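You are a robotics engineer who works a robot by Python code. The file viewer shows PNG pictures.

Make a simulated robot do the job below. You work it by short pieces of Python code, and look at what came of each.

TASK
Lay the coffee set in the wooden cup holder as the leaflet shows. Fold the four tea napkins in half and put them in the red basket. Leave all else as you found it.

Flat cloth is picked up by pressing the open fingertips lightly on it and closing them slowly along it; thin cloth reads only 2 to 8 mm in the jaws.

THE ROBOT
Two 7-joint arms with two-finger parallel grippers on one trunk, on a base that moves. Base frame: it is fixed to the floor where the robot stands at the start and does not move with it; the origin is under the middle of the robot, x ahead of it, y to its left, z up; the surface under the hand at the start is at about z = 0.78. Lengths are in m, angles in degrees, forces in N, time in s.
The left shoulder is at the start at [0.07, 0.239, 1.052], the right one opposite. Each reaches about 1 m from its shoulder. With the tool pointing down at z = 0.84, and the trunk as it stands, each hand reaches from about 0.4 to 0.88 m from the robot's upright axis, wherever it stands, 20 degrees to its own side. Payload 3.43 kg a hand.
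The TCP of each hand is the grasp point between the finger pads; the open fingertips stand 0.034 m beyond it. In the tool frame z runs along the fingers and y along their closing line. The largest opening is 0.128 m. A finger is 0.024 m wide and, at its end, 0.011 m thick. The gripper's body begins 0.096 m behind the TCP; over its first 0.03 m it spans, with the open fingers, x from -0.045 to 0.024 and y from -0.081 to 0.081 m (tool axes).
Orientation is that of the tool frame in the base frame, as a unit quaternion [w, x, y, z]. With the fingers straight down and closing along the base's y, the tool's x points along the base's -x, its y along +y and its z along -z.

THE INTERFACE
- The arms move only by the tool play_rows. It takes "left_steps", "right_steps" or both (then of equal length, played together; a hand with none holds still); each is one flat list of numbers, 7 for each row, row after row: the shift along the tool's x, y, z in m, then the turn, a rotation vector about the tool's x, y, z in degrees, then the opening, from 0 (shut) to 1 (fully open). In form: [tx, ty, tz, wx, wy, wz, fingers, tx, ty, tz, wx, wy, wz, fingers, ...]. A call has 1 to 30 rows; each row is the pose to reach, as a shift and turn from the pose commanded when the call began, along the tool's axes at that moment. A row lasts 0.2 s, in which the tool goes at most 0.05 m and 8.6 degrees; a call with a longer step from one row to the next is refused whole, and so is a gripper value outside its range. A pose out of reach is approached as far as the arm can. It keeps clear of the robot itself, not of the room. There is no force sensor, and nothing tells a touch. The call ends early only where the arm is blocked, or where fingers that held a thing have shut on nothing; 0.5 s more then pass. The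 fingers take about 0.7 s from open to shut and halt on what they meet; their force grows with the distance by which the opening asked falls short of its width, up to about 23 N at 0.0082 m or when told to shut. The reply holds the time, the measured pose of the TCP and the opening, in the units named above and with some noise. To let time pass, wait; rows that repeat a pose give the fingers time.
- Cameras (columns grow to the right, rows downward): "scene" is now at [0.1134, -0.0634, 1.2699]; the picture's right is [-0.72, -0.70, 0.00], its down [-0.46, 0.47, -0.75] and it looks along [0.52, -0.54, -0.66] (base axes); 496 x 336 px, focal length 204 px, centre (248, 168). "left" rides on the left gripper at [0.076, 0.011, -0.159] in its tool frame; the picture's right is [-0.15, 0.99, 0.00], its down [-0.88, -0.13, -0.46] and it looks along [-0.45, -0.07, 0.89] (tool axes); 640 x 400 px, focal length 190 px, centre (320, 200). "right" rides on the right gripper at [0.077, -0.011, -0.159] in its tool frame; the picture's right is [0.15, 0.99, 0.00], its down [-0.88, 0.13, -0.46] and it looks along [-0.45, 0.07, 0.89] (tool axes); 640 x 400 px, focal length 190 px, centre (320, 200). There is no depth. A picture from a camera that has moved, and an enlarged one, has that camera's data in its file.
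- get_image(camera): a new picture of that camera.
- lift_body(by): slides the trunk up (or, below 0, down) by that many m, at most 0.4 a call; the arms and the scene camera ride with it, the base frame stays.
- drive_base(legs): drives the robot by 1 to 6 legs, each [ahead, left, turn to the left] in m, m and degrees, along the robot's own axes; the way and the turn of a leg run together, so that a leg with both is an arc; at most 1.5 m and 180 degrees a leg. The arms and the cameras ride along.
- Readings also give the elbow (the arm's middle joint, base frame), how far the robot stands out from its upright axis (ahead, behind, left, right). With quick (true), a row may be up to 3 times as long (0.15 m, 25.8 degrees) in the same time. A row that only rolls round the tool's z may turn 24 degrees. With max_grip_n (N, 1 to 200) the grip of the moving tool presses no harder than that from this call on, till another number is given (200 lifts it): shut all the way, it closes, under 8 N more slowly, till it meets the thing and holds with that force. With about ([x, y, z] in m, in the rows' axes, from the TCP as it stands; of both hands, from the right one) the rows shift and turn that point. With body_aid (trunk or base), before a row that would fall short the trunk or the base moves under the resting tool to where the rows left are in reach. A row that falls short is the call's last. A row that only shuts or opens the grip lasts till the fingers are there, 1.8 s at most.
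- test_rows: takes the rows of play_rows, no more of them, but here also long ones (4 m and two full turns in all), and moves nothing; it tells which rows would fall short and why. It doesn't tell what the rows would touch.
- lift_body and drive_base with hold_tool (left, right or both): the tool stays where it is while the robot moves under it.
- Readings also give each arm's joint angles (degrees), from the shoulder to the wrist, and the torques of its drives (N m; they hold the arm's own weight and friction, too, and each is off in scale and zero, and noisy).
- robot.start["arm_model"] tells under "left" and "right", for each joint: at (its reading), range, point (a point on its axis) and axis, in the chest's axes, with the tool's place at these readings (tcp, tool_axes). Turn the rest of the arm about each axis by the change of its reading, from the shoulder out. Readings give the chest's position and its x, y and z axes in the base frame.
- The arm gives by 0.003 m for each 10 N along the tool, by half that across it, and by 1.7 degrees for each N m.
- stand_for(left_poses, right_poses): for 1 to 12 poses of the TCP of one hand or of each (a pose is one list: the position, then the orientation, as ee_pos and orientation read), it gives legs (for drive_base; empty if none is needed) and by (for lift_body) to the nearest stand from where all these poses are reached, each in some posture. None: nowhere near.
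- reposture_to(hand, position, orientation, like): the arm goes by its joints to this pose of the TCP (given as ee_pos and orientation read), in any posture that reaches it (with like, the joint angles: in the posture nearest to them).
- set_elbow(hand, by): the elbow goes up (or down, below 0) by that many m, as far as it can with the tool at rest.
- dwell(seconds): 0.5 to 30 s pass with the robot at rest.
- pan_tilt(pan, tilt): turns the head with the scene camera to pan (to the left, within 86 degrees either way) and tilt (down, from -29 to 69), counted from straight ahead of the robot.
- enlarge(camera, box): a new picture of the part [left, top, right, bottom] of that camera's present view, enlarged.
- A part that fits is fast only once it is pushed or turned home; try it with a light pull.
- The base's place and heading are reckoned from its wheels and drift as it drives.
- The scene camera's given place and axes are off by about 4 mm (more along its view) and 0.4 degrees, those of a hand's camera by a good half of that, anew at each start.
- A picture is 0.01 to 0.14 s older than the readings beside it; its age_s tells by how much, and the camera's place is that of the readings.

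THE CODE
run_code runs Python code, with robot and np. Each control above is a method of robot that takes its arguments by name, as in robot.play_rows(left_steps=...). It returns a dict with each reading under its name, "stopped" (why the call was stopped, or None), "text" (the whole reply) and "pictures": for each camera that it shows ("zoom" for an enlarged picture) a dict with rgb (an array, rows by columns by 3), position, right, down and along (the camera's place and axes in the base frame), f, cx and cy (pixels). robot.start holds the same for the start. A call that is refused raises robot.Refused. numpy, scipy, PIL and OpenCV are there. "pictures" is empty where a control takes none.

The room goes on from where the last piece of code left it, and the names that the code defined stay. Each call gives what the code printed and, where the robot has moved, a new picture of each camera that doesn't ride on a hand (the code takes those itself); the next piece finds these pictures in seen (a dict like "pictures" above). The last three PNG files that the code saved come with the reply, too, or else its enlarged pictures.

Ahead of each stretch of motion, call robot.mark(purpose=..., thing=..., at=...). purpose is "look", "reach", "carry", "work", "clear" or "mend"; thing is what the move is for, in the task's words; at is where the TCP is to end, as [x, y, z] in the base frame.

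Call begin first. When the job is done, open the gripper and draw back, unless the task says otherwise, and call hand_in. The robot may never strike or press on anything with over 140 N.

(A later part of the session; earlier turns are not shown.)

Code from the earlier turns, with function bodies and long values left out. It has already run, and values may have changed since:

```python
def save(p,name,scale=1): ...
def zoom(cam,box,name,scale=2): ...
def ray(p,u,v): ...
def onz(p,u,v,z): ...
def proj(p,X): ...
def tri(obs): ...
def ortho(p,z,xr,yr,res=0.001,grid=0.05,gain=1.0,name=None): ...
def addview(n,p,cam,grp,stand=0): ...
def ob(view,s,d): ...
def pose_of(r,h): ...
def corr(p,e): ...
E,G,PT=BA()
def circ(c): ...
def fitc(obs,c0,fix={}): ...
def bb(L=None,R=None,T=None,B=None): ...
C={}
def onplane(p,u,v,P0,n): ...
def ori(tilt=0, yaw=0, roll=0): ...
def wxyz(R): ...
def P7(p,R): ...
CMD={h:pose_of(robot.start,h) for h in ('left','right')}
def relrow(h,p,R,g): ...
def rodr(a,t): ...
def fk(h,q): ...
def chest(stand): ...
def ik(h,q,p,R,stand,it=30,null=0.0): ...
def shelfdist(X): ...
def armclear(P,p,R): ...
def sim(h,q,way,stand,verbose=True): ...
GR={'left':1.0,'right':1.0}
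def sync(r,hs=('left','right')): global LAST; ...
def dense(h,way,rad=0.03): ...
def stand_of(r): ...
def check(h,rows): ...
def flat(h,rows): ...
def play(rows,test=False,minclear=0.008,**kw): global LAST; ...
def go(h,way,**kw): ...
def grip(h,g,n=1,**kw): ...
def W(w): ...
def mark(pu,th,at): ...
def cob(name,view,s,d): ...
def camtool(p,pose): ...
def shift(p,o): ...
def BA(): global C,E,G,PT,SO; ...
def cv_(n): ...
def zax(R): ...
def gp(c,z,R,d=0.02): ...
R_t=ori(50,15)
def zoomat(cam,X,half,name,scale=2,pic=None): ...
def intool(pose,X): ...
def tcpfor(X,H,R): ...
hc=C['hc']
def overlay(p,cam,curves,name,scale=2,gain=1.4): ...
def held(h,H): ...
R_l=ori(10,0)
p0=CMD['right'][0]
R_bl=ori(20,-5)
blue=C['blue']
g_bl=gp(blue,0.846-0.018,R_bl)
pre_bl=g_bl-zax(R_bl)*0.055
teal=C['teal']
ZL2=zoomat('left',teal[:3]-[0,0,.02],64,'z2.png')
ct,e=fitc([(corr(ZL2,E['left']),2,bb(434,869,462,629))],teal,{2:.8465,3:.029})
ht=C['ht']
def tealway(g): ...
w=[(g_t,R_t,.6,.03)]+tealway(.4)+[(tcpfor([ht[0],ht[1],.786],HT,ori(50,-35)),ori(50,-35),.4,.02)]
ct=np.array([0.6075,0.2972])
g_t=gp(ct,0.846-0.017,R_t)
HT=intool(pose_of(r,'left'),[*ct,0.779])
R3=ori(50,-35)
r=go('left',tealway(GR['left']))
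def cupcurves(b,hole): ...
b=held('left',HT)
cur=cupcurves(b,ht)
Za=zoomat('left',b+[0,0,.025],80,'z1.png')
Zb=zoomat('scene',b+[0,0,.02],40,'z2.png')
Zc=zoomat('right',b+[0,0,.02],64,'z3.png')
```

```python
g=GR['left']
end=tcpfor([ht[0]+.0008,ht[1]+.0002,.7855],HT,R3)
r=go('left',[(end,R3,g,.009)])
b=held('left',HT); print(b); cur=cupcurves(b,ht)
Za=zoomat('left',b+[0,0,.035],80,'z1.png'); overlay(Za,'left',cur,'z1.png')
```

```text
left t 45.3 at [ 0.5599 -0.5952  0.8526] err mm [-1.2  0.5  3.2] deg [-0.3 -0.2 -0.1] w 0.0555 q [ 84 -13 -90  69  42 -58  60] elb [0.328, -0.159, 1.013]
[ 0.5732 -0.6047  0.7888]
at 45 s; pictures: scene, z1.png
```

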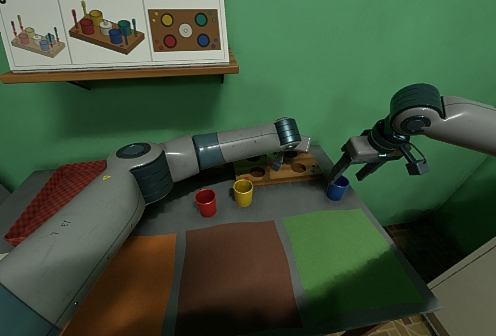

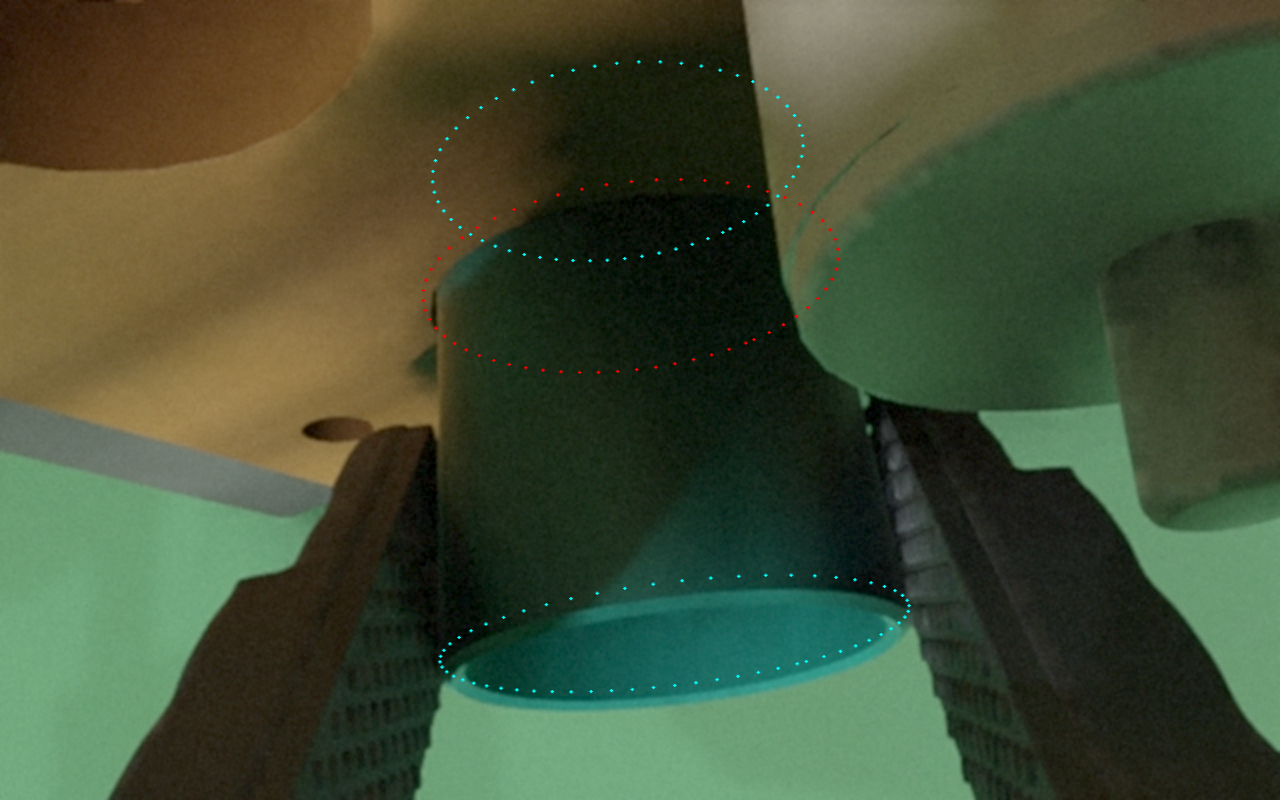

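```python
p0=CMD['left'][0]; park=np.array([.36,.12,.95])
mark('clear','teal cup',park)
r=play({'left':[(p0+[0,0,.0025],R3,W(.072))]*2})
r=go('left',[(p0+[-.012,.008,.055],R3,W(.072),.028),([.44,-.4,.95],ori(45,-35),W(.07),.048),(park,ori(15,-50),W(.06),.048)])
mark('reach','blue cup',g_bl)
r=go('right',[(g_bl,R_bl,W(.076),.022)])
r=grip('right',W(.046))
HC=intool(pose_of(r,'right'),[blue[0]+.0003,blue[1],0.779]); print(HC); HC[1]=0
hb=C['hb']; g=GR['right']; Rp=ori(20,-5)
mark('carry','blue cup',tcpfor([hb[0],hb[1],.788],HC,Rp))
r=go('right',[(g_bl+[.005,.003,.05],R_bl,g,.03),(tcpfor([hb[0],hb[1],.835],HC,Rp),Rp,g,.04),(tcpfor([hb[0],hb[1],.814],HC,Rp),Rp,g,.018)])
b=held('right',HC); print(b,hb); cur=cupcurves(b,hb)
Za=zoomat('right',b+[0,0,.025],80,'z1.png'); overlay(Za,'right',cur,'z1.png')
Zb=zoomat('scene',b+[0,0,.02],40,'z2.png'); overlay(Zb,'scene',cur,'z2.png')
```

```text
left t 45.9 at [ 0.56   -0.5957  0.8532] err mm [-1.1 -0.   1.3] deg [ 0.1 -0.2 -0.1] w 0.0716 q [ 84 -13 -90  68  43 -58  59] elb [0.328, -0.161, 1.014]
left t 51.1 at [0.3596 0.1205 0.9504] err mm [-0.4  0.5  0.4] deg [-0.1 -0.   0.2] w 0.0595 q [ 96  74 -76 117 102 -92  -4] elb [0.069, 0.373, 1.077]
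right t 52.4 at [ 0.3536 -0.6675  0.8463] err mm [ 0.1 -0.2 -0.5] deg [0.1 0.3 0. ] w 0.0766 q [ 86  76 -82 131  75 -84  60] elb [0.051, -0.917, 1.048]
right t 52.9 at [ 0.3535 -0.6674  0.8465] err mm [ 0.  -0.1 -0.3] deg [-0.   0.1 -0. ] w 0.0564 q [ 86  76 -82 132  74 -83  60] elb [0.051, -0.917, 1.048]
[0.0163 0.0002 0.0659]
right t 55.1 at [ 0.4806 -0.597   0.8808] err mm [ 0.3  0.3 -0.7] deg [-0.   0.1 -0. ] w 0.0564 q [ 90  56 -82 112  76 -88  60] elb [0.183, -0.848, 1.057]
[ 0.4877 -0.5977  0.8133] [ 0.4874 -0.5979  0.8079  0.0272]
at 55 s; pictures: scene, z1.png, z2.png
```

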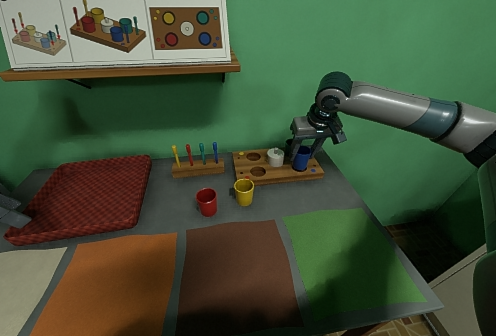

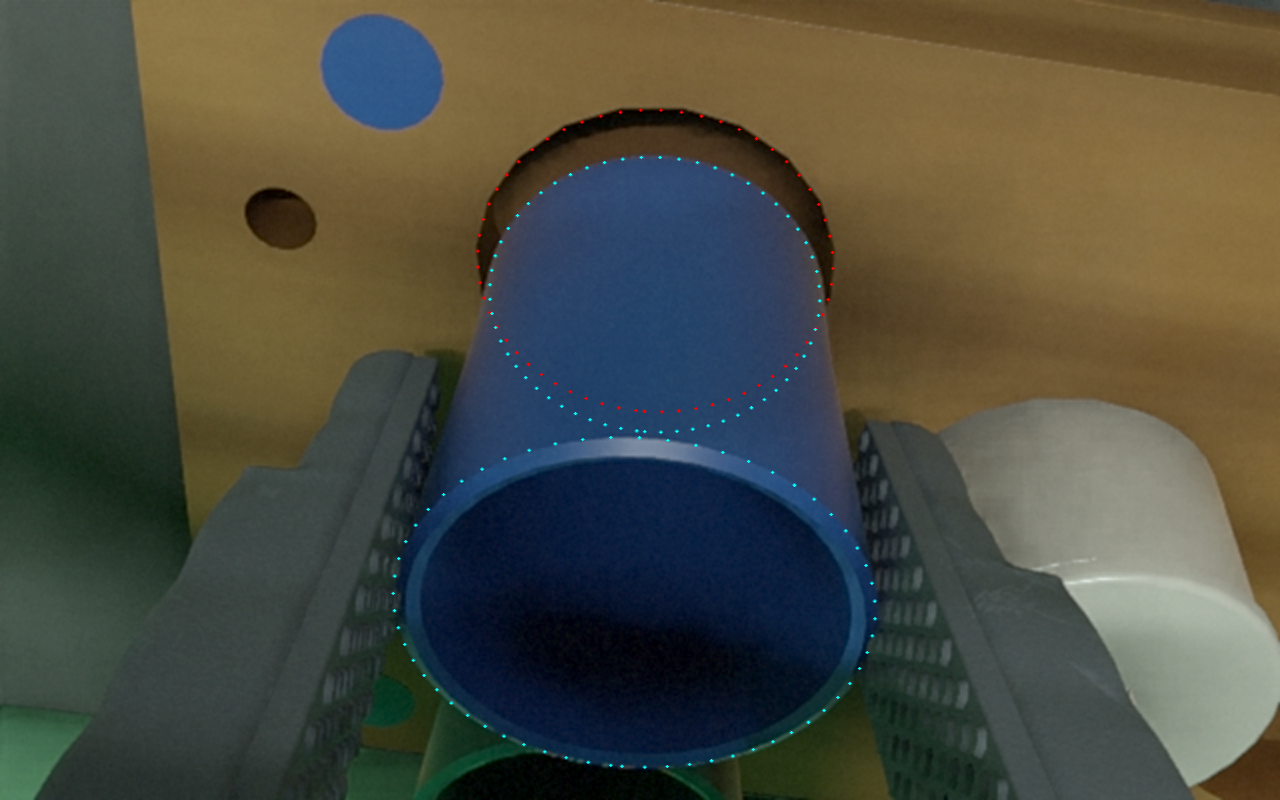

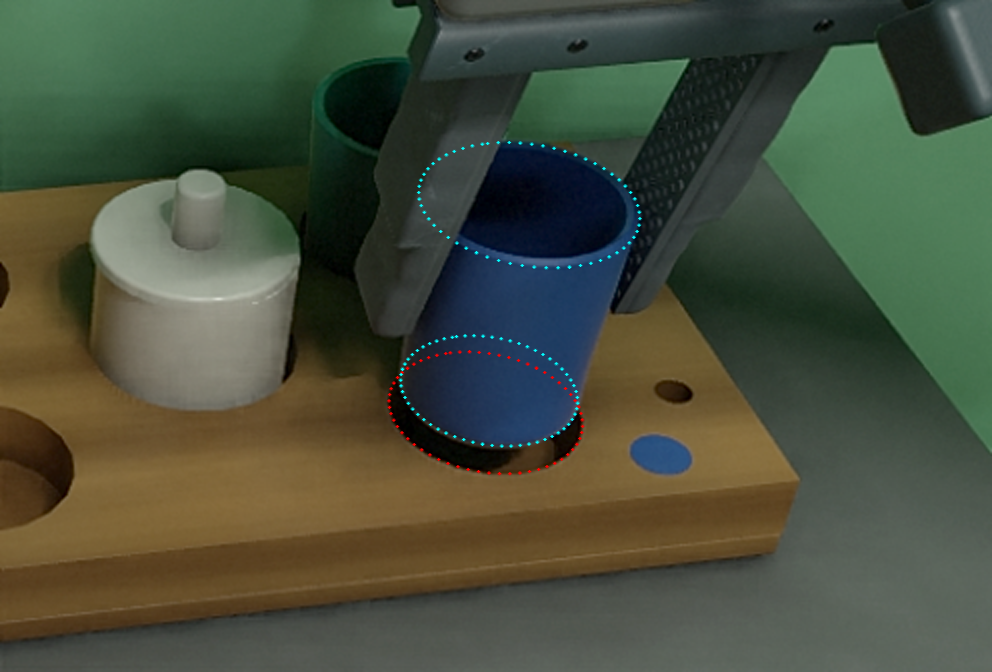

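```python
def seat(h,hole,H,R,thing,back=(-.015,0,.055)):
    end=tcpfor([hole[0],hole[1],.7865],H,R)
    r=go(h,[(end,R,GR[h],.009)]); b=held(h,H); print('seated at',b)
    if b[2]>0.7905: raise Exception('not down')
    mark('clear',thing,end+back)
    play({h:[(end+[0,0,.002],R,W(.072))]*2})
    return (end+back,R,W(.074),.03)
w0=seat('right',hb,HC,Rp,'blue cup',(-.02,0,.055))
Ry=ori(38,12); y=C['yellow']; g_y=gp(y,0.846-0.018,Ry)
mark('reach','yellow cup',g_y)
r=go('right',[w0,(g_y-zax(Ry)*.085+[0,-.01,0],Ry,W(.08),.045),(g_y-zax(Ry)*.04,Ry,W(.08),.03),(g_y,Ry,W(.076),.02)])
r=grip('right',W(.046))
HC=intool(pose_of(r,'right'),[y[0]+.0003,y[1],0.779]); print(HC); HC[1]=0
hy=C['hy']; g=GR['right']; Rp=ori(38,15)
mark('carry','yellow cup',tcpfor([hy[0],hy[1],.788],HC,Rp))
r=go('right',[(g_y+[0,0,.045],Ry,g,.03),(tcpfor([.52,-.425,.835],HC,Rp),Rp,g,.045),(tcpfor([hy[0],hy[1],.832],HC,Rp),Rp,g,.035),(tcpfor([hy[0],hy[1],.814],HC,Rp),Rp,g,.018)])
b=held('right',HC); print(b,hy); cur=cupcurves(b,hy)
Za=zoomat('right',b+[0,0,.025],80,'z1.png'); overlay(Za,'right',cur,'z1.png')
Zb=zoomat('scene',b+[0,0,.02],40,'z2.png'); overlay(Zb,'scene',cur,'z2.png')
```

```text
right t 56.3 at [ 0.481  -0.5973  0.8564] err mm [0.7 0.  2.4] deg [-0.  -0.1 -0. ] w 0.0564 q [ 88  57 -82 113  74 -86  60] elb [0.181, -0.849, 1.045]
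seated at [ 0.4882 -0.598   0.7889]
right t 57.1 at [ 0.4806 -0.5971  0.8556] err mm [ 0.3  0.2 -0.4] deg [ 0.  -0.1  0.1] w 0.0725 q [ 88  57 -82 113  74 -86  61] elb [0.181, -0.849, 1.045]
Traceback (most recent call last):
  File "code33", line 12, in <module>
    r=go('right',[w0,(g_y-zax(Ry)*.085+[0,-.01,0],Ry,W(.08),.045),(g_y-zax(Ry)*.04,Ry,W(.08),.03),(g_y,Ry,W(.076),.02)])
  File "code14", line 53, in go
    def go(h,way,**kw): return play({h:dense(h,way)},**kw)
                               ~~~~^^^^^^^^^^^^^^^^^^^^^^^
  File "code14", line 43, in play
    if 'would fall short' in t['text'] and not kw.get('body_aid'): raise Exception(t['text'])
                                                                   ^^^^^^^^^^^^^^^^^^^^^^^^^^
Exception: right hand would fall short: row 8 (row 8: joint 4 at its end (1 is at the shoulder); short by 0.021 m and 2.0 degrees; another posture of the arm reaches the last pose; with body_aid the robot looks for a place from which the rows are in reach)
at 57 s; pictures: scene
```

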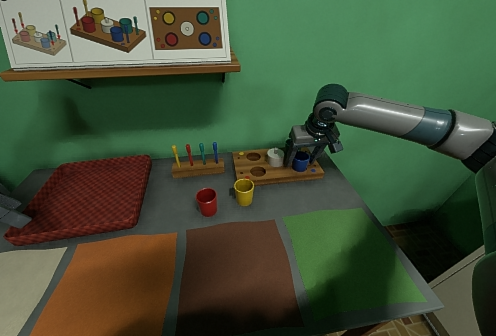

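```python
Ry=ori(35,12); g_y=gp(y,0.846-0.018,Ry)
mark('reach','yellow cup',g_y)
r=go('right',[w0,(g_y+[0,-.01,.075],Ry,W(.08),.045),(g_y+[-.003,0,.035],Ry,W(.08),.03),(g_y,Ry,W(.076),.02)])
r=grip('right',W(.046))
HC=intool(pose_of(r,'right'),[y[0]+.0003,y[1],0.779]); print(HC); HC[1]=0
hy=C['hy']; g=GR['right']; Rp=ori(35,15)
mark('carry','yellow cup',tcpfor([hy[0],hy[1],.788],HC,Rp))
r=go('right',[(g_y+[0,0,.045],Ry,g,.03),(tcpfor([.52,-.425,.835],HC,Rp),Rp,g,.045),(tcpfor([hy[0],hy[1],.832],HC,Rp),Rp,g,.035),(tcpfor([hy[0],hy[1],.814],HC,Rp),Rp,g,.018)])
b=held('right',HC); print(b,hy); cur=cupcurves(b,hy)
Za=zoomat('right',b+[0,0,.025],80,'z1.png'); overlay(Za,'right',cur,'z1.png')
Zb=zoomat('scene',b+[0,0,.02],40,'z2.png'); overlay(Zb,'scene',cur,'z2.png')
```

```text
right t 60.3 at [ 0.3963 -0.381   0.8446] err mm [0.4 0.6 0.2] deg [-0.2  0.2 -0.1] w 0.0753 q [ 86  38 -87 136  54 -90  85] elb [0.277, -0.747, 1.025]
right t 60.9 at [ 0.3957 -0.3821  0.8448] err mm [-0.2 -0.5  0.4] deg [ 0.3  0.3 -0.1] w 0.0567 q [ 86  38 -87 137  53 -90  85] elb [0.275, -0.749, 1.024]
[ 0.0276 -0.      0.0609]
STOPPED t: 62.4
left_ee_pos: [0.3592, 0.121, 0.9506]
left_orientation: [0.12, 0.417, 0.899, -0.056]
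left_grip_width: 0.0595
left_joint angles: [97.7, 74.1, -77.7, 117.5, 102.5, -91.2, -4.2]
left_joint torques: [12.87, -5.42, 10.69, 0.2, 0.04, 0.47, -0.25]
left_elbow: [0.068, 0.374, 1.079]
right_ee_pos: [0.4692, -0.4123, 0.8976]
right_orientation: [0.296, -0.116, 0.947, 0.036]
right_grip_width: 0.0465
right_joint angles: [90.3, 42.3, -83.2, 124.5, 61.7, -82.6, 68.8]
right_joint torques: [22.17, -1.21, 10.69, -0.46, -0.66, 0.45, 0.05]
right_elbow: [0.258, -0.773, 1.058]
right joints allow a turn about the tool's z of: [120.0, -270.0]
trunk travel left (down, up): [-0.533, 0.407]
robot x, y, heading: [-0.152, -0.2689, -0.2]
stands out: [0.66, 0.3, 0.72, 0.58]
chest position: [-0.1459, -0.2676, 1.0522]
chest axes: [[1.0, -0.002, -0.0034], [0.0019, 1.0, -0.001], [0.0035, 0.001, 1.0]]
head pan, tilt: [-13.9, 40.1]
stopped in row 5 (right hand): the held thing left the tool; the commanded pose is now the measured one
Traceback (most recent call last):
  File "code34", line 9, in <module>
    r=go('right',[(g_y+[0,0,.045],Ry,g,.03),(tcpfor([.52,-.425,.835],HC,Rp),Rp,g,.045),(tcpfor([hy[0],hy[1],.832],HC,Rp),Rp,g,.035),(tcpfor([hy[0],hy[1],.814],HC,Rp),Rp,g,.018)])
  File "code14", line 53, in go
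    def go(h,way,**kw): return play({h:dense(h,way)},**kw)
                               ~~~~^^^^^^^^^^^^^^^^^^^^^^^
  File "code14", line 48, in play
    print('STOPPED',r['text']); sync(r,rows.keys()); raise Exception('stopped')
                                                     ^^^^^^^^^^^^^^^^^^^^^^^^^^
Exception: stopped
at 62 s; pictures: scene
```

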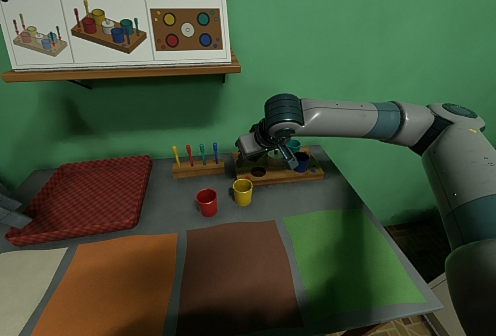

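```python
cur=[(circ(y),(255,0,0)),(circ([*y[:2],.7815,.0247]),(255,0,0))]
Zb=zoomat('scene',y[:3]-[0,0,.02],40,'z2.png'); overlay(Zb,'scene',cur,'z2.png')
p=robot.get_image(camera='right')['pictures']['right']; overlay(p,'right',cur,'z1.png')
Zl=zoomat('left',y[:3]-[0,0,.02],64,'z3.png'); overlay(Zl,'left',cur,'z3.png')
```

```text
at 62 s; pictures: z2.png, z1.png, z3.png
```

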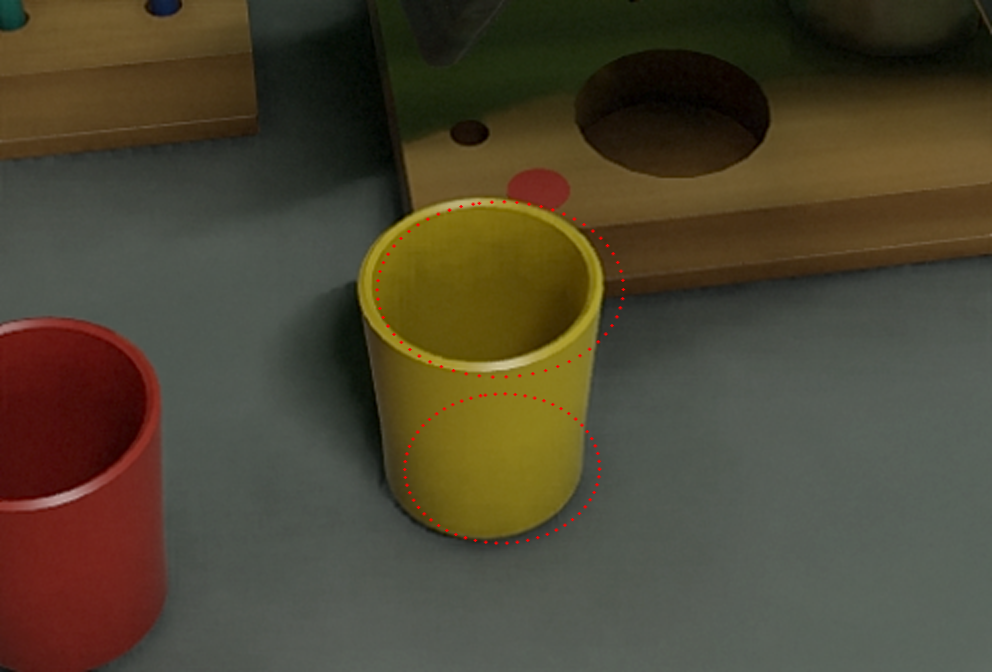

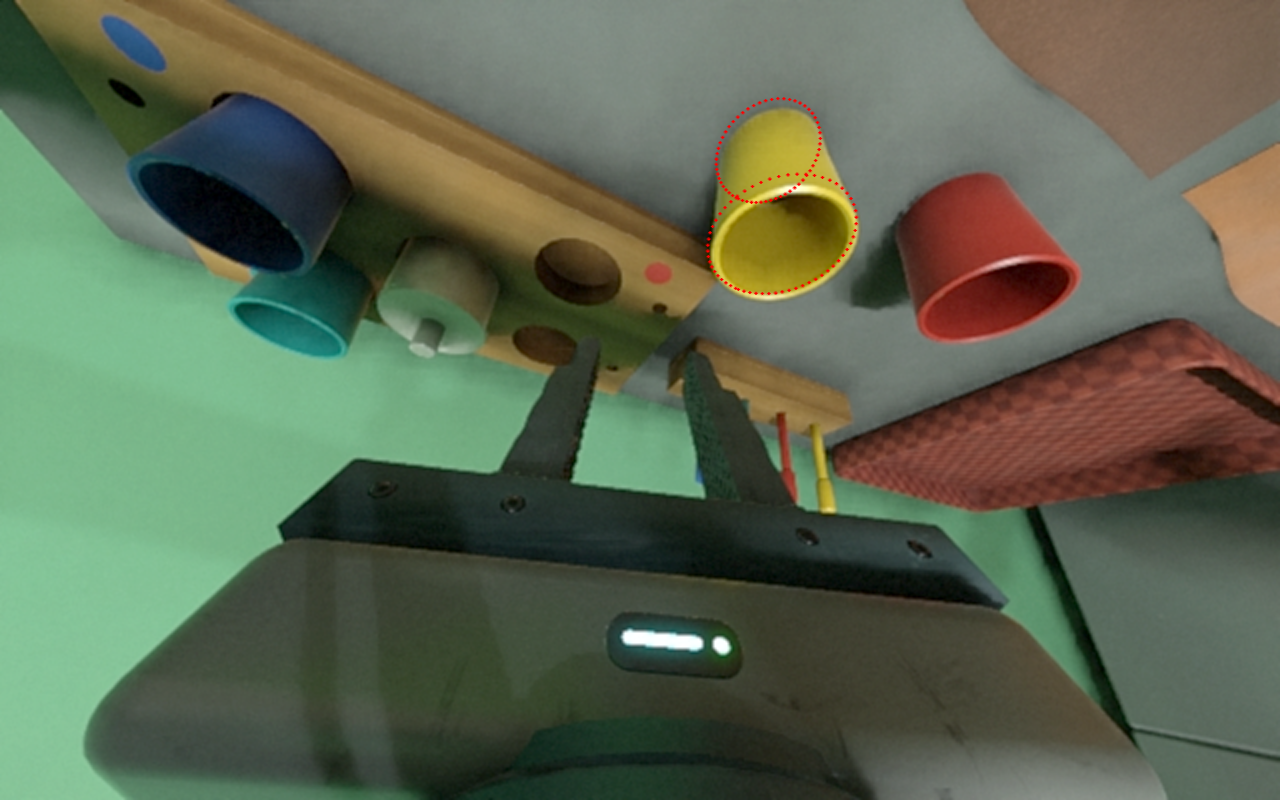

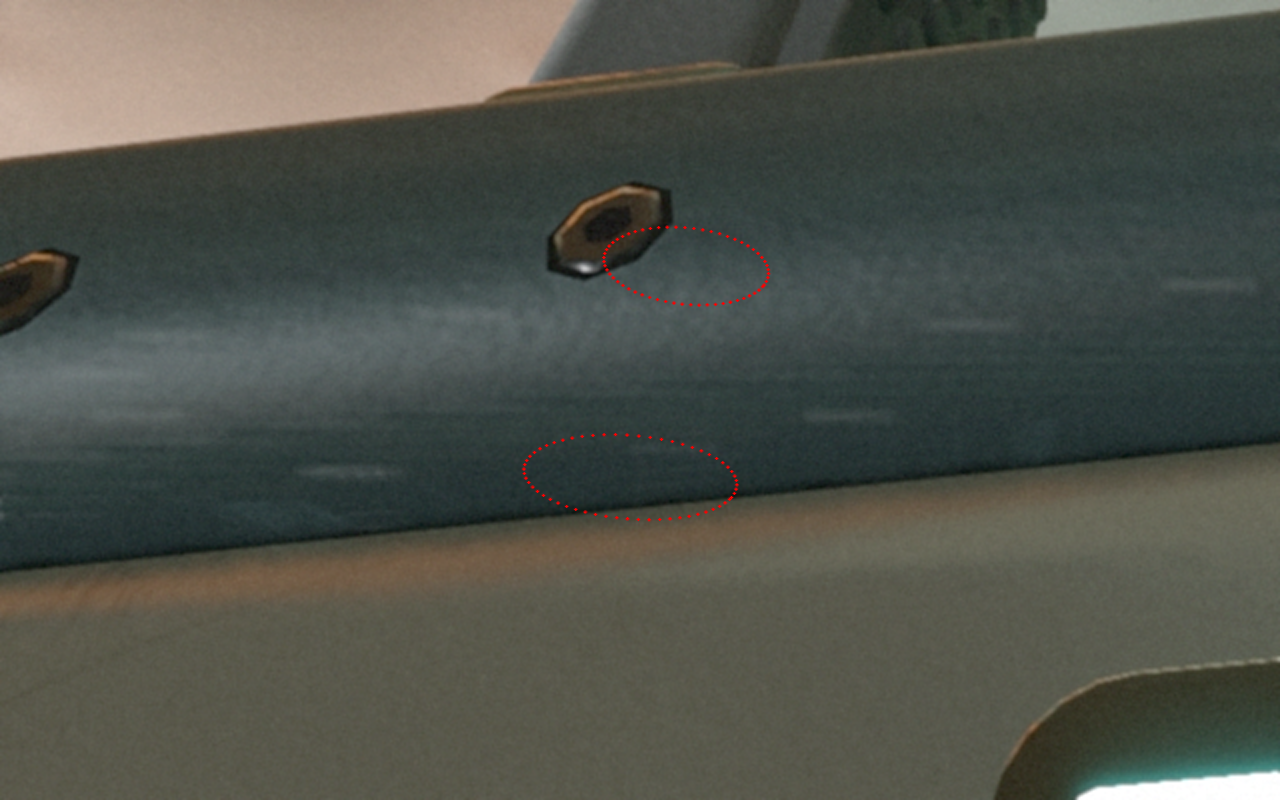

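```python
Zr=zoomat('right',y[:3]-[0,0,.01],64,'z1.png')
y2,e=fitc([(corr(Zb,E['scene']),2,bb(358,605,198,373)),(corr(p,E['right']),2,bb(710,857,186,300))],y,{2:y[2],3:.0292}); print(y2,e)
g_y=gp(y2,0.846-0.006,Ry,0.012)
mark('mend','yellow cup',g_y)
GR['right']=W(.0465)
r=go('right',[(g_y+[0,0,.062],Ry,W(.08),.035),(g_y+[0,0,.03],Ry,W(.08),.025),(g_y,Ry,W(.076),.02)])
r=grip('right',W(.046))
HC=intool(pose_of(r,'right'),[y2[0],y2[1],0.779]); print(HC); HC[1]=0
b=held('right',HC); cur=cupcurves(b,hy)
Za=zoomat('right',b+[0,0,.04],80,'z1.png'); overlay(Za,'right',cur,'z1.png')
```

```text
[ 0.4099 -0.3754  0.846   0.0292] 1.07
right t 64.0 at [ 0.4035 -0.3766  0.8502] err mm [0.4 0.2 0.4] deg [-0.1 -0.   0.2] w 0.0766 q [ 87  37 -87 135  54 -90  84] elb [0.279, -0.743, 1.029]
right t 64.5 at [ 0.4034 -0.3767  0.8497] err mm [ 0.3  0.1 -0.1] deg [-0.2  0.1  0.1] w 0.0564 q [ 86  37 -87 135  54 -90  84] elb [0.279, -0.743, 1.029]
[0.035  0.0001 0.0618]
at 65 s; pictures: scene, z1.png
```

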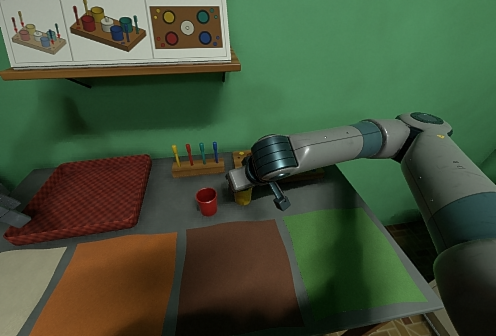

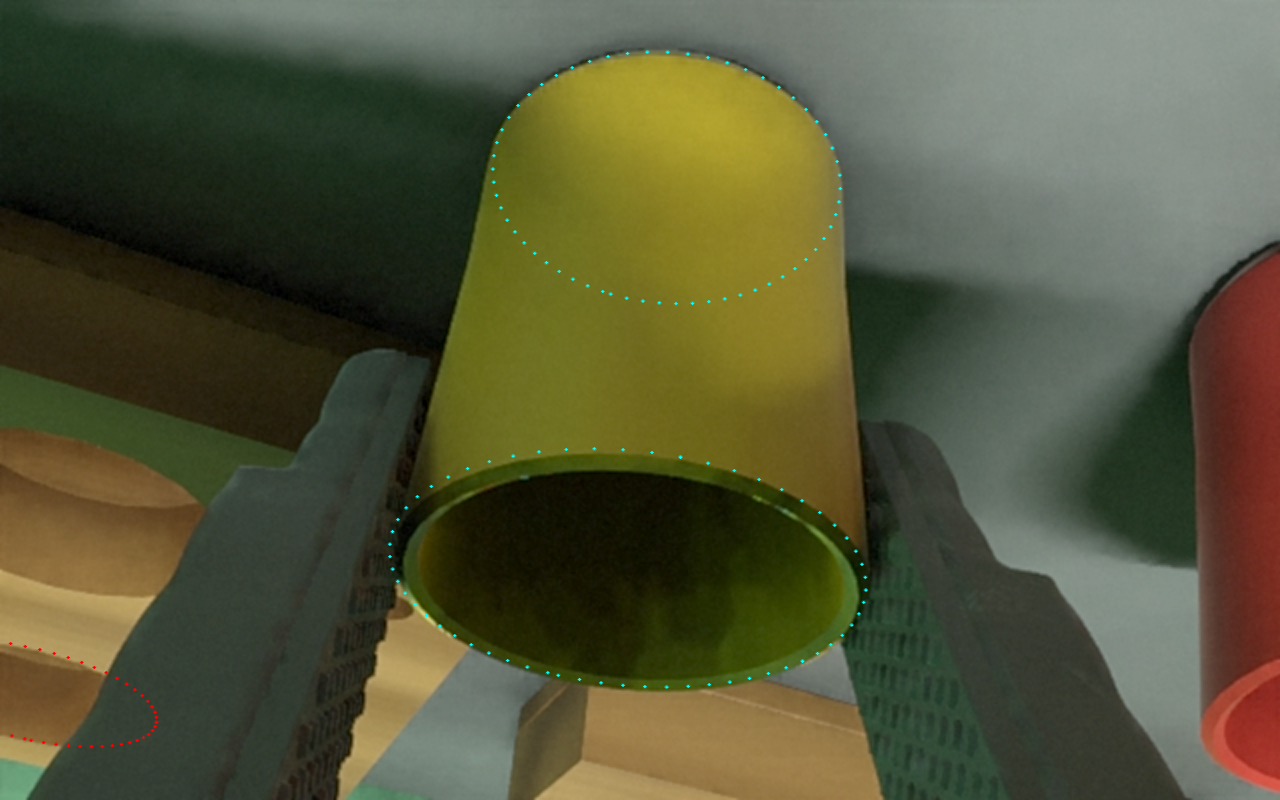

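```python
g=GR['right']
mark('carry','yellow cup',tcpfor([hy[0],hy[1],.788],HC,Rp))
r=go('right',[(g_y+[0,0,.045],Ry,g,.03),(tcpfor([.52,-.425,.835],HC,Rp),Rp,g,.045),(tcpfor([hy[0],hy[1],.832],HC,Rp),Rp,g,.035),(tcpfor([hy[0],hy[1],.814],HC,Rp),Rp,g,.018)])
b=held('right',HC); print(b,hy); cur=cupcurves(b,hy)
Za=zoomat('right',b+[0,0,.025],80,'z1.png'); overlay(Za,'right',cur,'z1.png')
Zb=zoomat('scene',b+[0,0,.02],40,'z2.png'); overlay(Zb,'scene',cur,'z2.png')
```

```text
right t 66.8 at [ 0.5791 -0.4591  0.885 ] err mm [ 0.3 -0.2  0.3] deg [ 0.1 -0.1  0.1] w 0.0564 q [ 88  43 -83 104  64 -72  50] elb [0.257, -0.775, 1.046]
[ 0.5858 -0.4572  0.8143] [ 0.5854 -0.4571  0.808   0.0272]
at 67 s; pictures: scene, z1.png, z2.png
```

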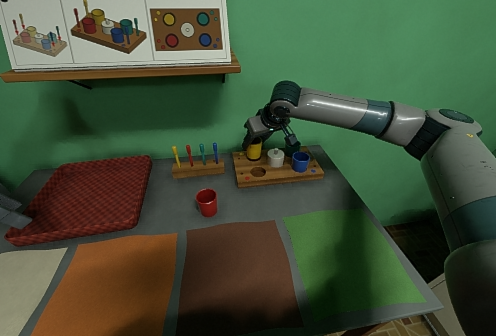

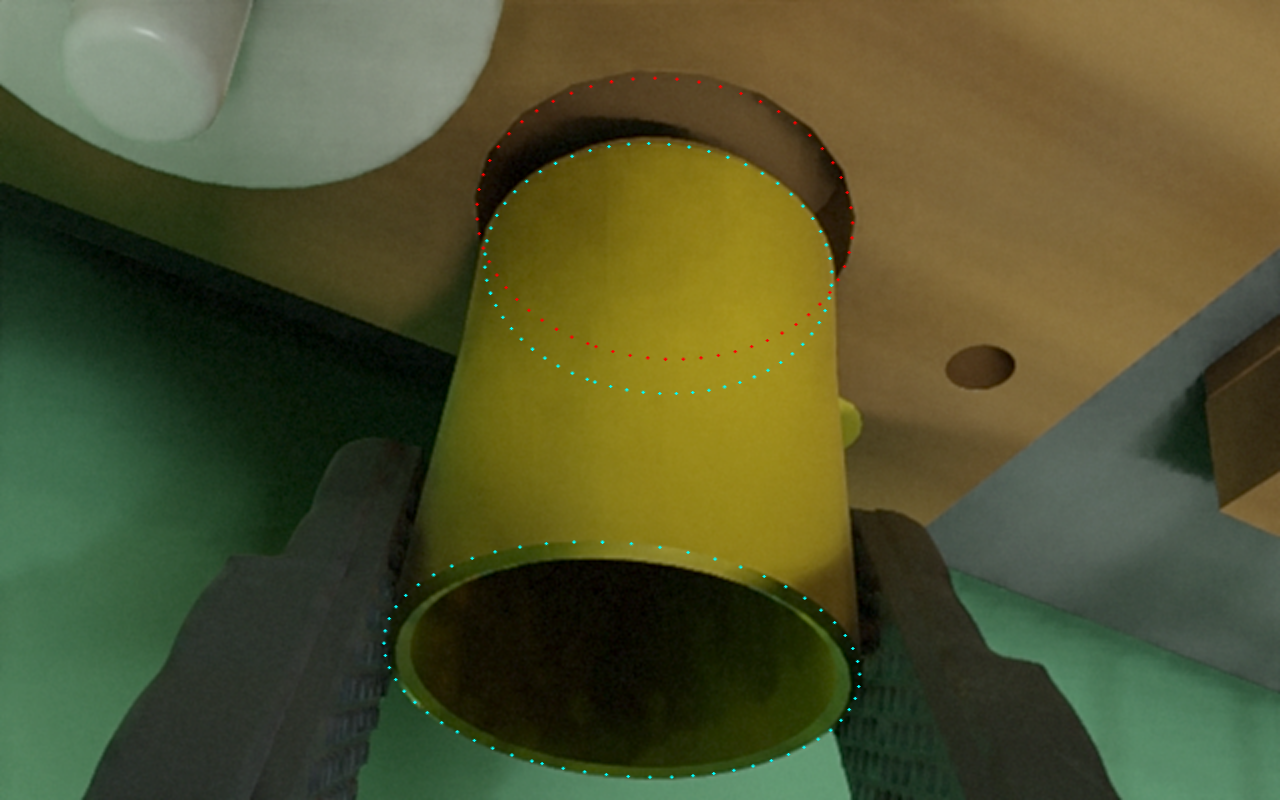

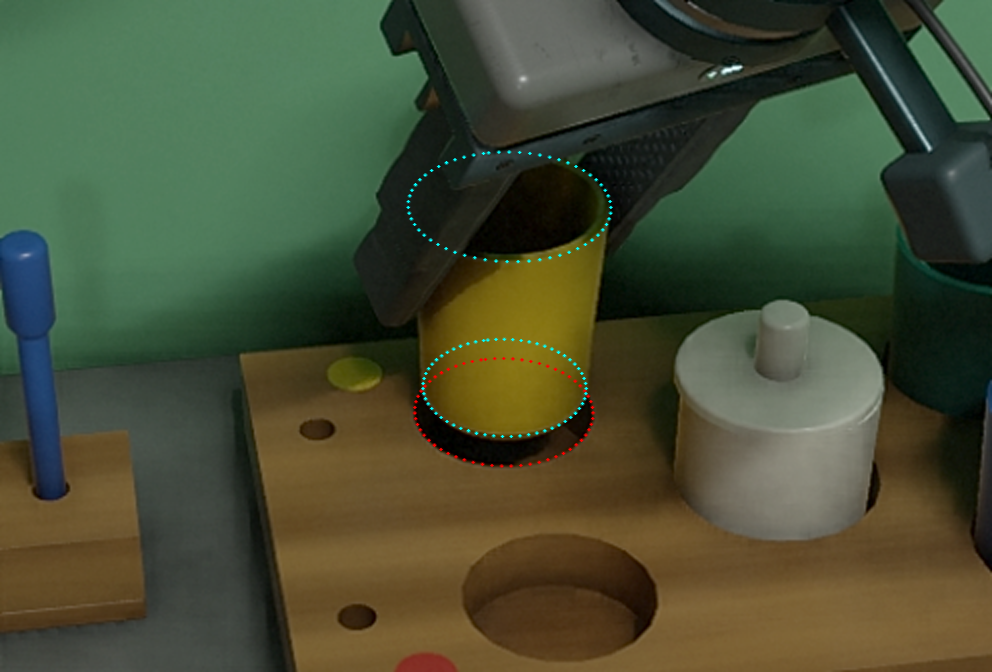

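```python
print(onz(corr(Za,E['right']),980/2,367/2,0.808),PT['yh'])
addview('ZR5',Za,'right','r5',1); ob('ZR5',2,dict(yh=(980,367)))
w0=seat('right',hy-[.0004,0,0,0],HC,Rp,'yellow cup',(-.025,-.005,.05))
Rr=ori(22,10); rd=C['red']; g_r=gp(rd,0.846-0.006,Rr,0.012)
mark('reach','red cup',g_r)
r=go('right',[w0,([.46,-.37,.915],ori(30,12),W(.08),.045),(g_r+[0,-.005,.065],Rr,W(.08),.04),(g_r+[0,0,.03],Rr,W(.08),.025),(g_r,Rr,W(.076),.02)])
r=grip('right',W(.046))
HC=intool(pose_of(r,'right'),[rd[0]+.0003,rd[1],0.779]); print(HC); HC[1]=0
hr=C['hr']; g=GR['right']; Rp=ori(22,5)
mark('carry','red cup',tcpfor([hr[0],hr[1],.788],HC,Rp))
r=go('right',[(g_r+[0,-.005,.045],Rr,g,.03),(tcpfor([.46,-.395,.835],HC,Rp),Rp,g,.045),(tcpfor([hr[0],hr[1],.832],HC,Rp),Rp,g,.035),(tcpfor([hr[0],hr[1],.814],HC,Rp),Rp,g,.018)])
b=held('right',HC); print(b,hr); cur=cupcurves(b,hr)
Za=zoomat('right',b+[0,0,.025],80,'z1.png'); overlay(Za,'right',cur,'z1.png')
Zb=zoomat('scene',b+[0,0,.02],40,'z2.png'); overlay(Zb,'scene',cur,'z2.png')
```

```text
[ 0.5889 -0.4009  0.808 ] [ 0.5901 -0.4002  0.808 ]
right t 68.0 at [ 0.5787 -0.4592  0.8595] err mm [ 0.3 -0.3  2.3] deg [ 0.  -0.2 -0.1] w 0.0564 q [ 86  43 -84 105  61 -70  50] elb [0.256, -0.775, 1.032]
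seated at [ 0.5855 -0.4574  0.7888]
right t 68.6 at [ 0.5783 -0.4592  0.8585] err mm [-0.1 -0.3 -0.7] deg [ 0.  -0.2 -0.1] w 0.0722 q [ 86  43 -84 105  61 -70  51] elb [0.256, -0.775, 1.031]
right t 71.5 at [ 0.3893 -0.2687  0.851 ] err mm [-0.1  0.1 -0.1] deg [0.  0.2 0.1] w 0.0772 q [ 90  20 -87 121  70 -93  90] elb [0.334, -0.622, 1.055]
right t 72.0 at [ 0.3891 -0.2687  0.851 ] err mm [-0.3  0.1 -0.1] deg [0.  0.2 0.1] w 0.0558 q [ 90  20 -87 121  70 -93  90] elb [0.334, -0.621, 1.055]
[ 0.022  -0.0002  0.0688]
right t 74.3 at [ 0.494  -0.4511  0.8862] err mm [-0.1 -0.4  0.2] deg [-0.   0.1  0. ] w 0.0558 q [ 92  41 -83 112  74 -88  66] elb [0.264, -0.765, 1.065]
[ 0.4993 -0.4507  0.8142] [ 0.4994 -0.4502  0.808   0.0272]
at 74 s; pictures: scene, z1.png, z2.png
```

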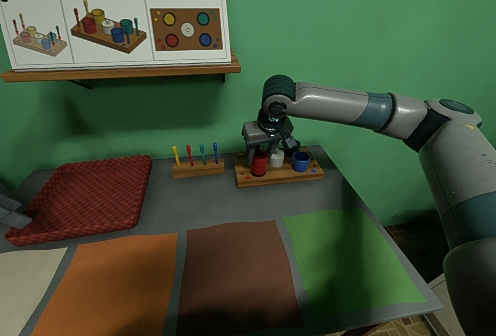

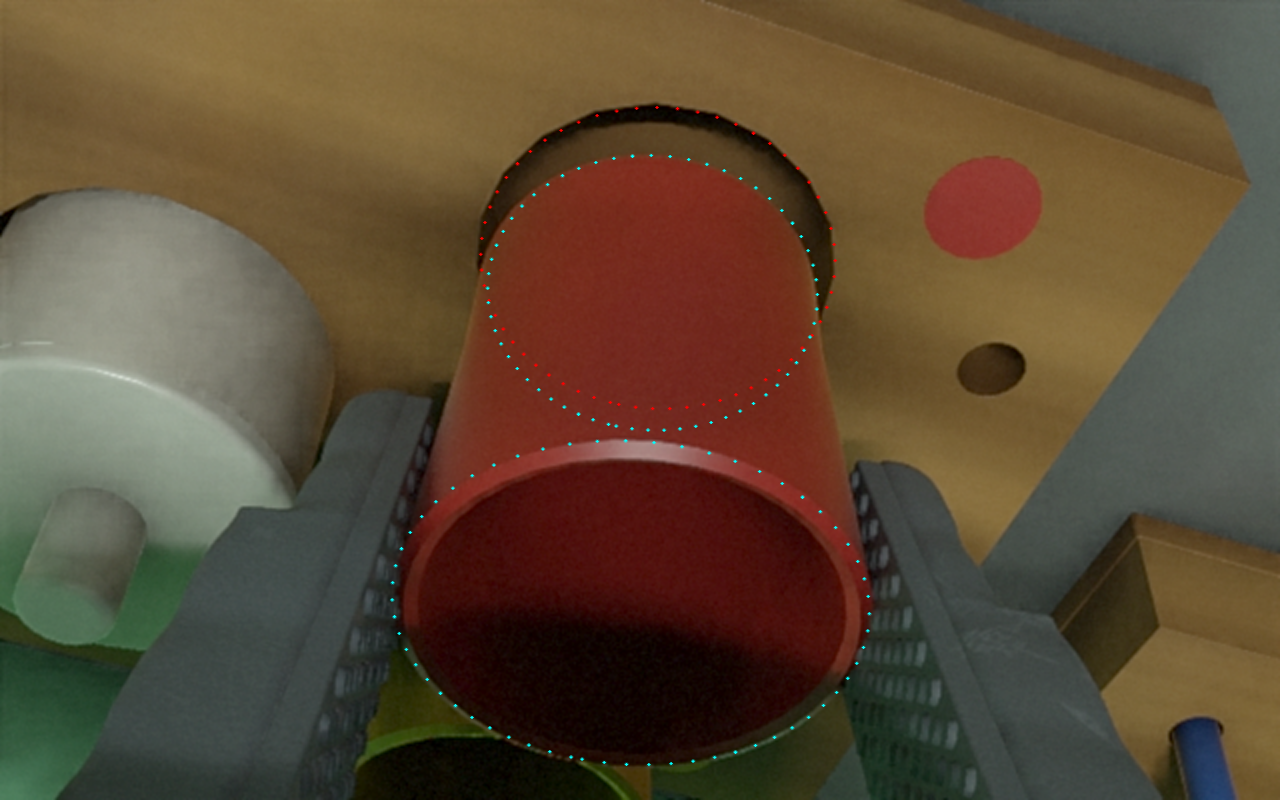

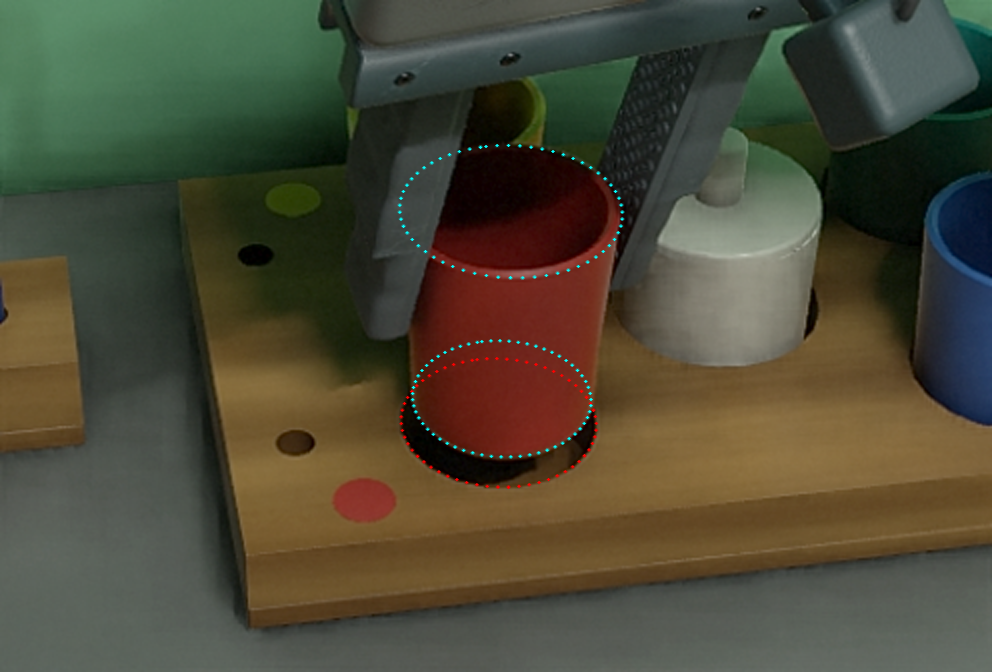

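```python
addview('ZR6',Za,'right','r6',1); ob('ZR6',2,dict(rh=(992,369),rdot=(983,207),FL=(1250,183),kFR=(1159,626)))
print(onz(corr(Za,E['right']),992/2,369/2,0.808),PT['rh'])
end=tcpfor([hr[0],hr[1]+.0003,.7865],HC,Rp)
r=go('right',[(end,Rp,GR['right'],.009)]); b=held('right',HC); print('seated at',b)
assert b[2]<.7905
mark('clear','red cup',end+[-.02,0,.05])
play({'right':[(end+[0,0,.002],Rp,W(.068))]*2})
# spoon tops from two scene views
TOP={}
for k,a,b_ in [('y',(488,143),(345,178)),('r',(775,176),(541,161)),('t',(1068,208),(735,144)),('b',(1365,243),(925,129))]:
    X,e=tri([(cv_('Z2a'),a[0]/3,a[1]/3),(cv_('Z4a'),b_[0]/3,b_[1]/3)]); TOP[k]=X; print(k,X,e,PT['k'+k])
Rs=ori(45,0); sb=PT['kb']; g_s=gp(sb,0.882,Rs,0.02); pre=g_s-zax(Rs)*.045
mark('reach','blue spoon',g_s)
r=go('right',[(end+[-.018,0,.05],Rp,W(.068),.028),(pre+[-.025,-.02,.005],Rs,W(.03),.04),(pre,Rs,W(.028),.022)])
def spooncurves(b,top=None):
    return [(circ([*b[:2],b[2],.004])[::4],(0,255,255)),(circ([*b[:2],b[2]+.085,.006])[::4],(0,255,255)),(circ([*b[:2],b[2]+.109,.006])[::4],(0,255,255))]
cur=spooncurves([*sb[:2],.785])+[(circ([*sb,.0053])[::4],(255,0,0))]
Za=zoomat('right',[*sb[:2],.855],80,'z1.png'); overlay(Za,'right',cur,'z1.png')
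Zb=zoomat('scene',[*hc[:2],.83],50,'z2.png')
```

```text
[ 0.5036 -0.3936  0.808 ] [ 0.5041 -0.3934  0.8079]
right t 75.6 at [ 0.4941 -0.4507  0.8608] err mm [ 0.  -0.3  2.3] deg [ 0.1 -0.  -0.1] w 0.0558 q [ 89  41 -84 112  71 -86  66] elb [0.264, -0.766, 1.05]
seated at [ 0.4995 -0.4501  0.7888]
right t 76.5 at [ 0.4938 -0.4506  0.8599] err mm [-0.3 -0.2 -0.6] deg [-0.   0.1  0. ] w 0.0679 q [ 89  41 -84 112  71 -86  66] elb [0.263, -0.766, 1.05]
y [ 0.5897 -0.1868  0.8933] [0.0001, 0.0001] [ 0.589  -0.1864  0.81  ]
r [ 0.5856 -0.2306  0.8936] [0.0002, 0.0002] [ 0.5851 -0.2303  0.8099]
t [ 0.5817 -0.2747  0.8939] [0.0001, 0.0001] [ 0.5808 -0.2742  0.8103]
b [ 0.5773 -0.3184  0.8942] [0.0001, 0.0001] [ 0.5775 -0.3183  0.81  ]
right t 78.9 at [ 0.5319 -0.3179  0.928 ] err mm [0.3 0.4 0. ] deg [0.1 0.2 0.1] w 0.0279 q [ 93  24 -87 113  50 -91  87] elb [0.323, -0.655, 1.077]
at 79 s; pictures: scene, z1.png, z2.png
```

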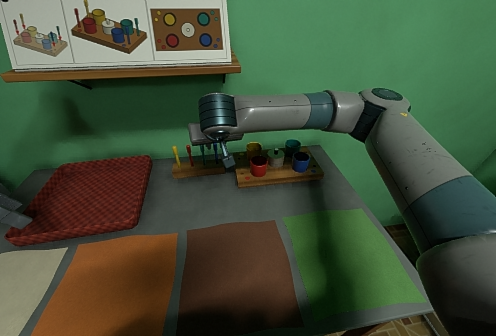

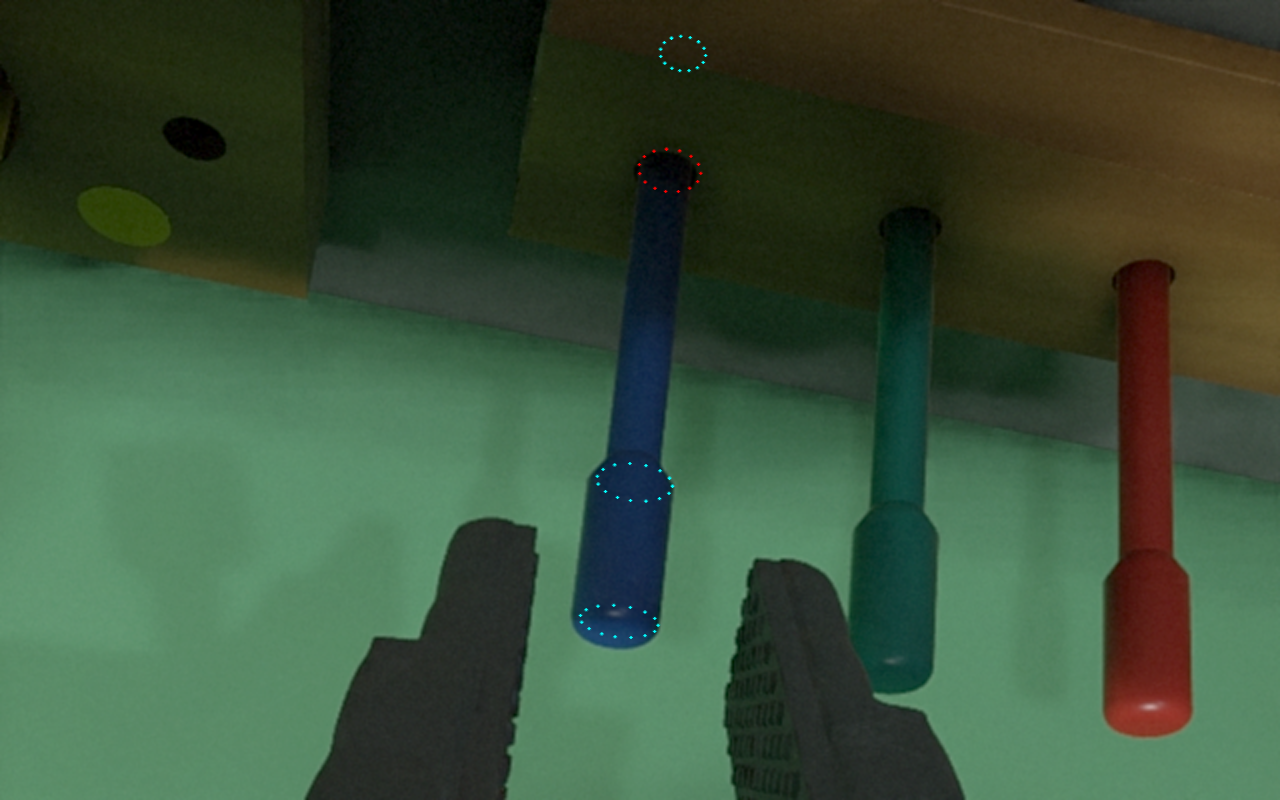

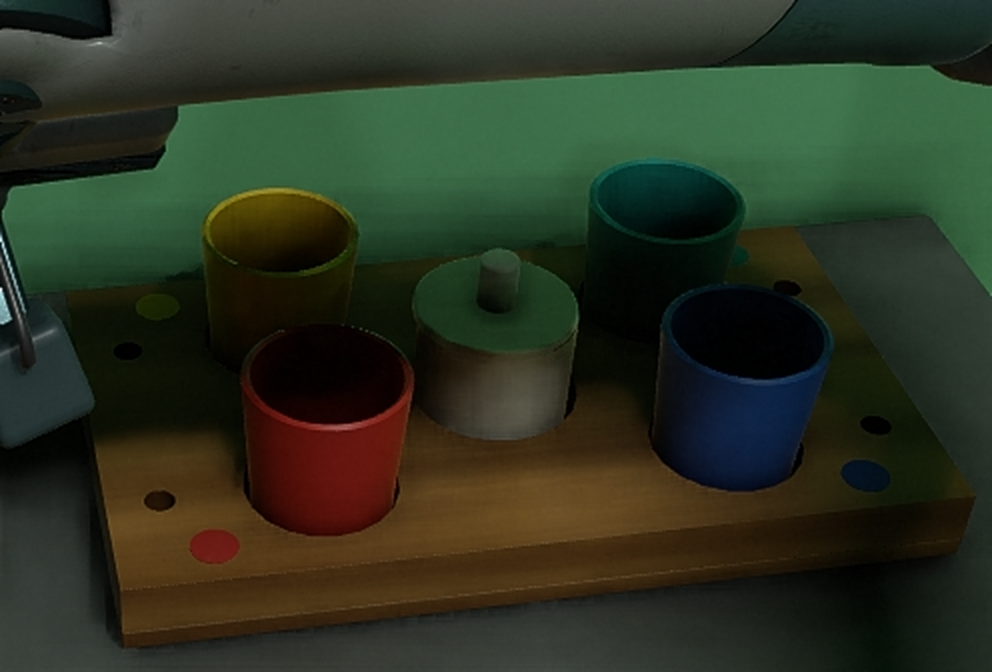

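```python
addview('ZR7',Za,'right','r7',1); ob('ZR7',2,dict(yh=(195,138),ydot=(124,216),BL=(306,297),kb=(665,172),kt=(910,226),kr=(1144,277)))
print(onz(corr(Za,E['right']),195/2,138/2,0.808),PT['yh'])
sb=np.array([.5777,-.3188]); g_s=gp(sb,0.882,Rs,0.02)
r=go('right',[(g_s,Rs,W(.026),.02)])
r=grip('right',W(.003))
HS=intool(pose_of(r,'right'),[*sb,0.785]); print(HS); HS[1]=0
bh=PT['bh']; g=GR['right']
mark('carry','blue spoon',tcpfor([*bh[:2],.786],HS,Rs))
r=go('right',[(g_s+[0,0,.04],Rs,g,.016),(tcpfor([.515,-.375,.868],HS,Rs),Rs,g,.04),(tcpfor([.49,-.55,.872],HS,Rs),Rs,g,.048),(tcpfor([*bh[:2],.868],HS,Rs),Rs,g,.04),(tcpfor([*bh[:2],.814],HS,Rs),Rs,g,.024)])
def spoonlook(hole):
    global Za,Zb,b
    b=held('right',HS); print(b,hole)
    cur=[(circ([*b[:2],b[2],.004])[::4],(0,255,255)),(circ([*hole,.0053])[::4],(255,0,0))]
    Za=zoomat('right',b+[0,0,.01],56,'z1.png'); overlay(Za,'right',cur,'z1.png')
    Zb=zoomat('scene',b+[0,0,.01],31,'z2.png'); overlay(Zb,'scene',cur,'z2.png')
spoonlook(bh)
```

```text
[ 0.5906 -0.4011  0.808 ] [ 0.5901 -0.4002  0.808 ]
right t 80.1 at [ 0.5633 -0.3191  0.8965] err mm [-0.3 -0.3  0.4] deg [-0.   0.3  0.1] w 0.0279 q [ 90  24 -88 108  46 -87  84] elb [0.325, -0.652, 1.055]
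right t 80.7 at [ 0.563  -0.3189  0.8964] err mm [-0.6 -0.1  0.3] deg [-0.2 -0.2  0.2] w 0.0127 q [ 90  24 -88 108  46 -87  85] elb [0.325, -0.652, 1.055]
[0.0687 0.0004 0.089 ]
right t 84.6 at [ 0.4683 -0.6553  0.9252] err mm [ 0.1 -0.5 -0.2] deg [-0.  -0.  -0.3] w 0.0127 q [ 89  73 -82 127  56 -71  59] elb [0.077, -0.908, 1.055]
[ 0.4827 -0.6554  0.8138] [ 0.4826 -0.6548  0.808 ]
at 85 s; pictures: scene, z1.png, z2.png
```

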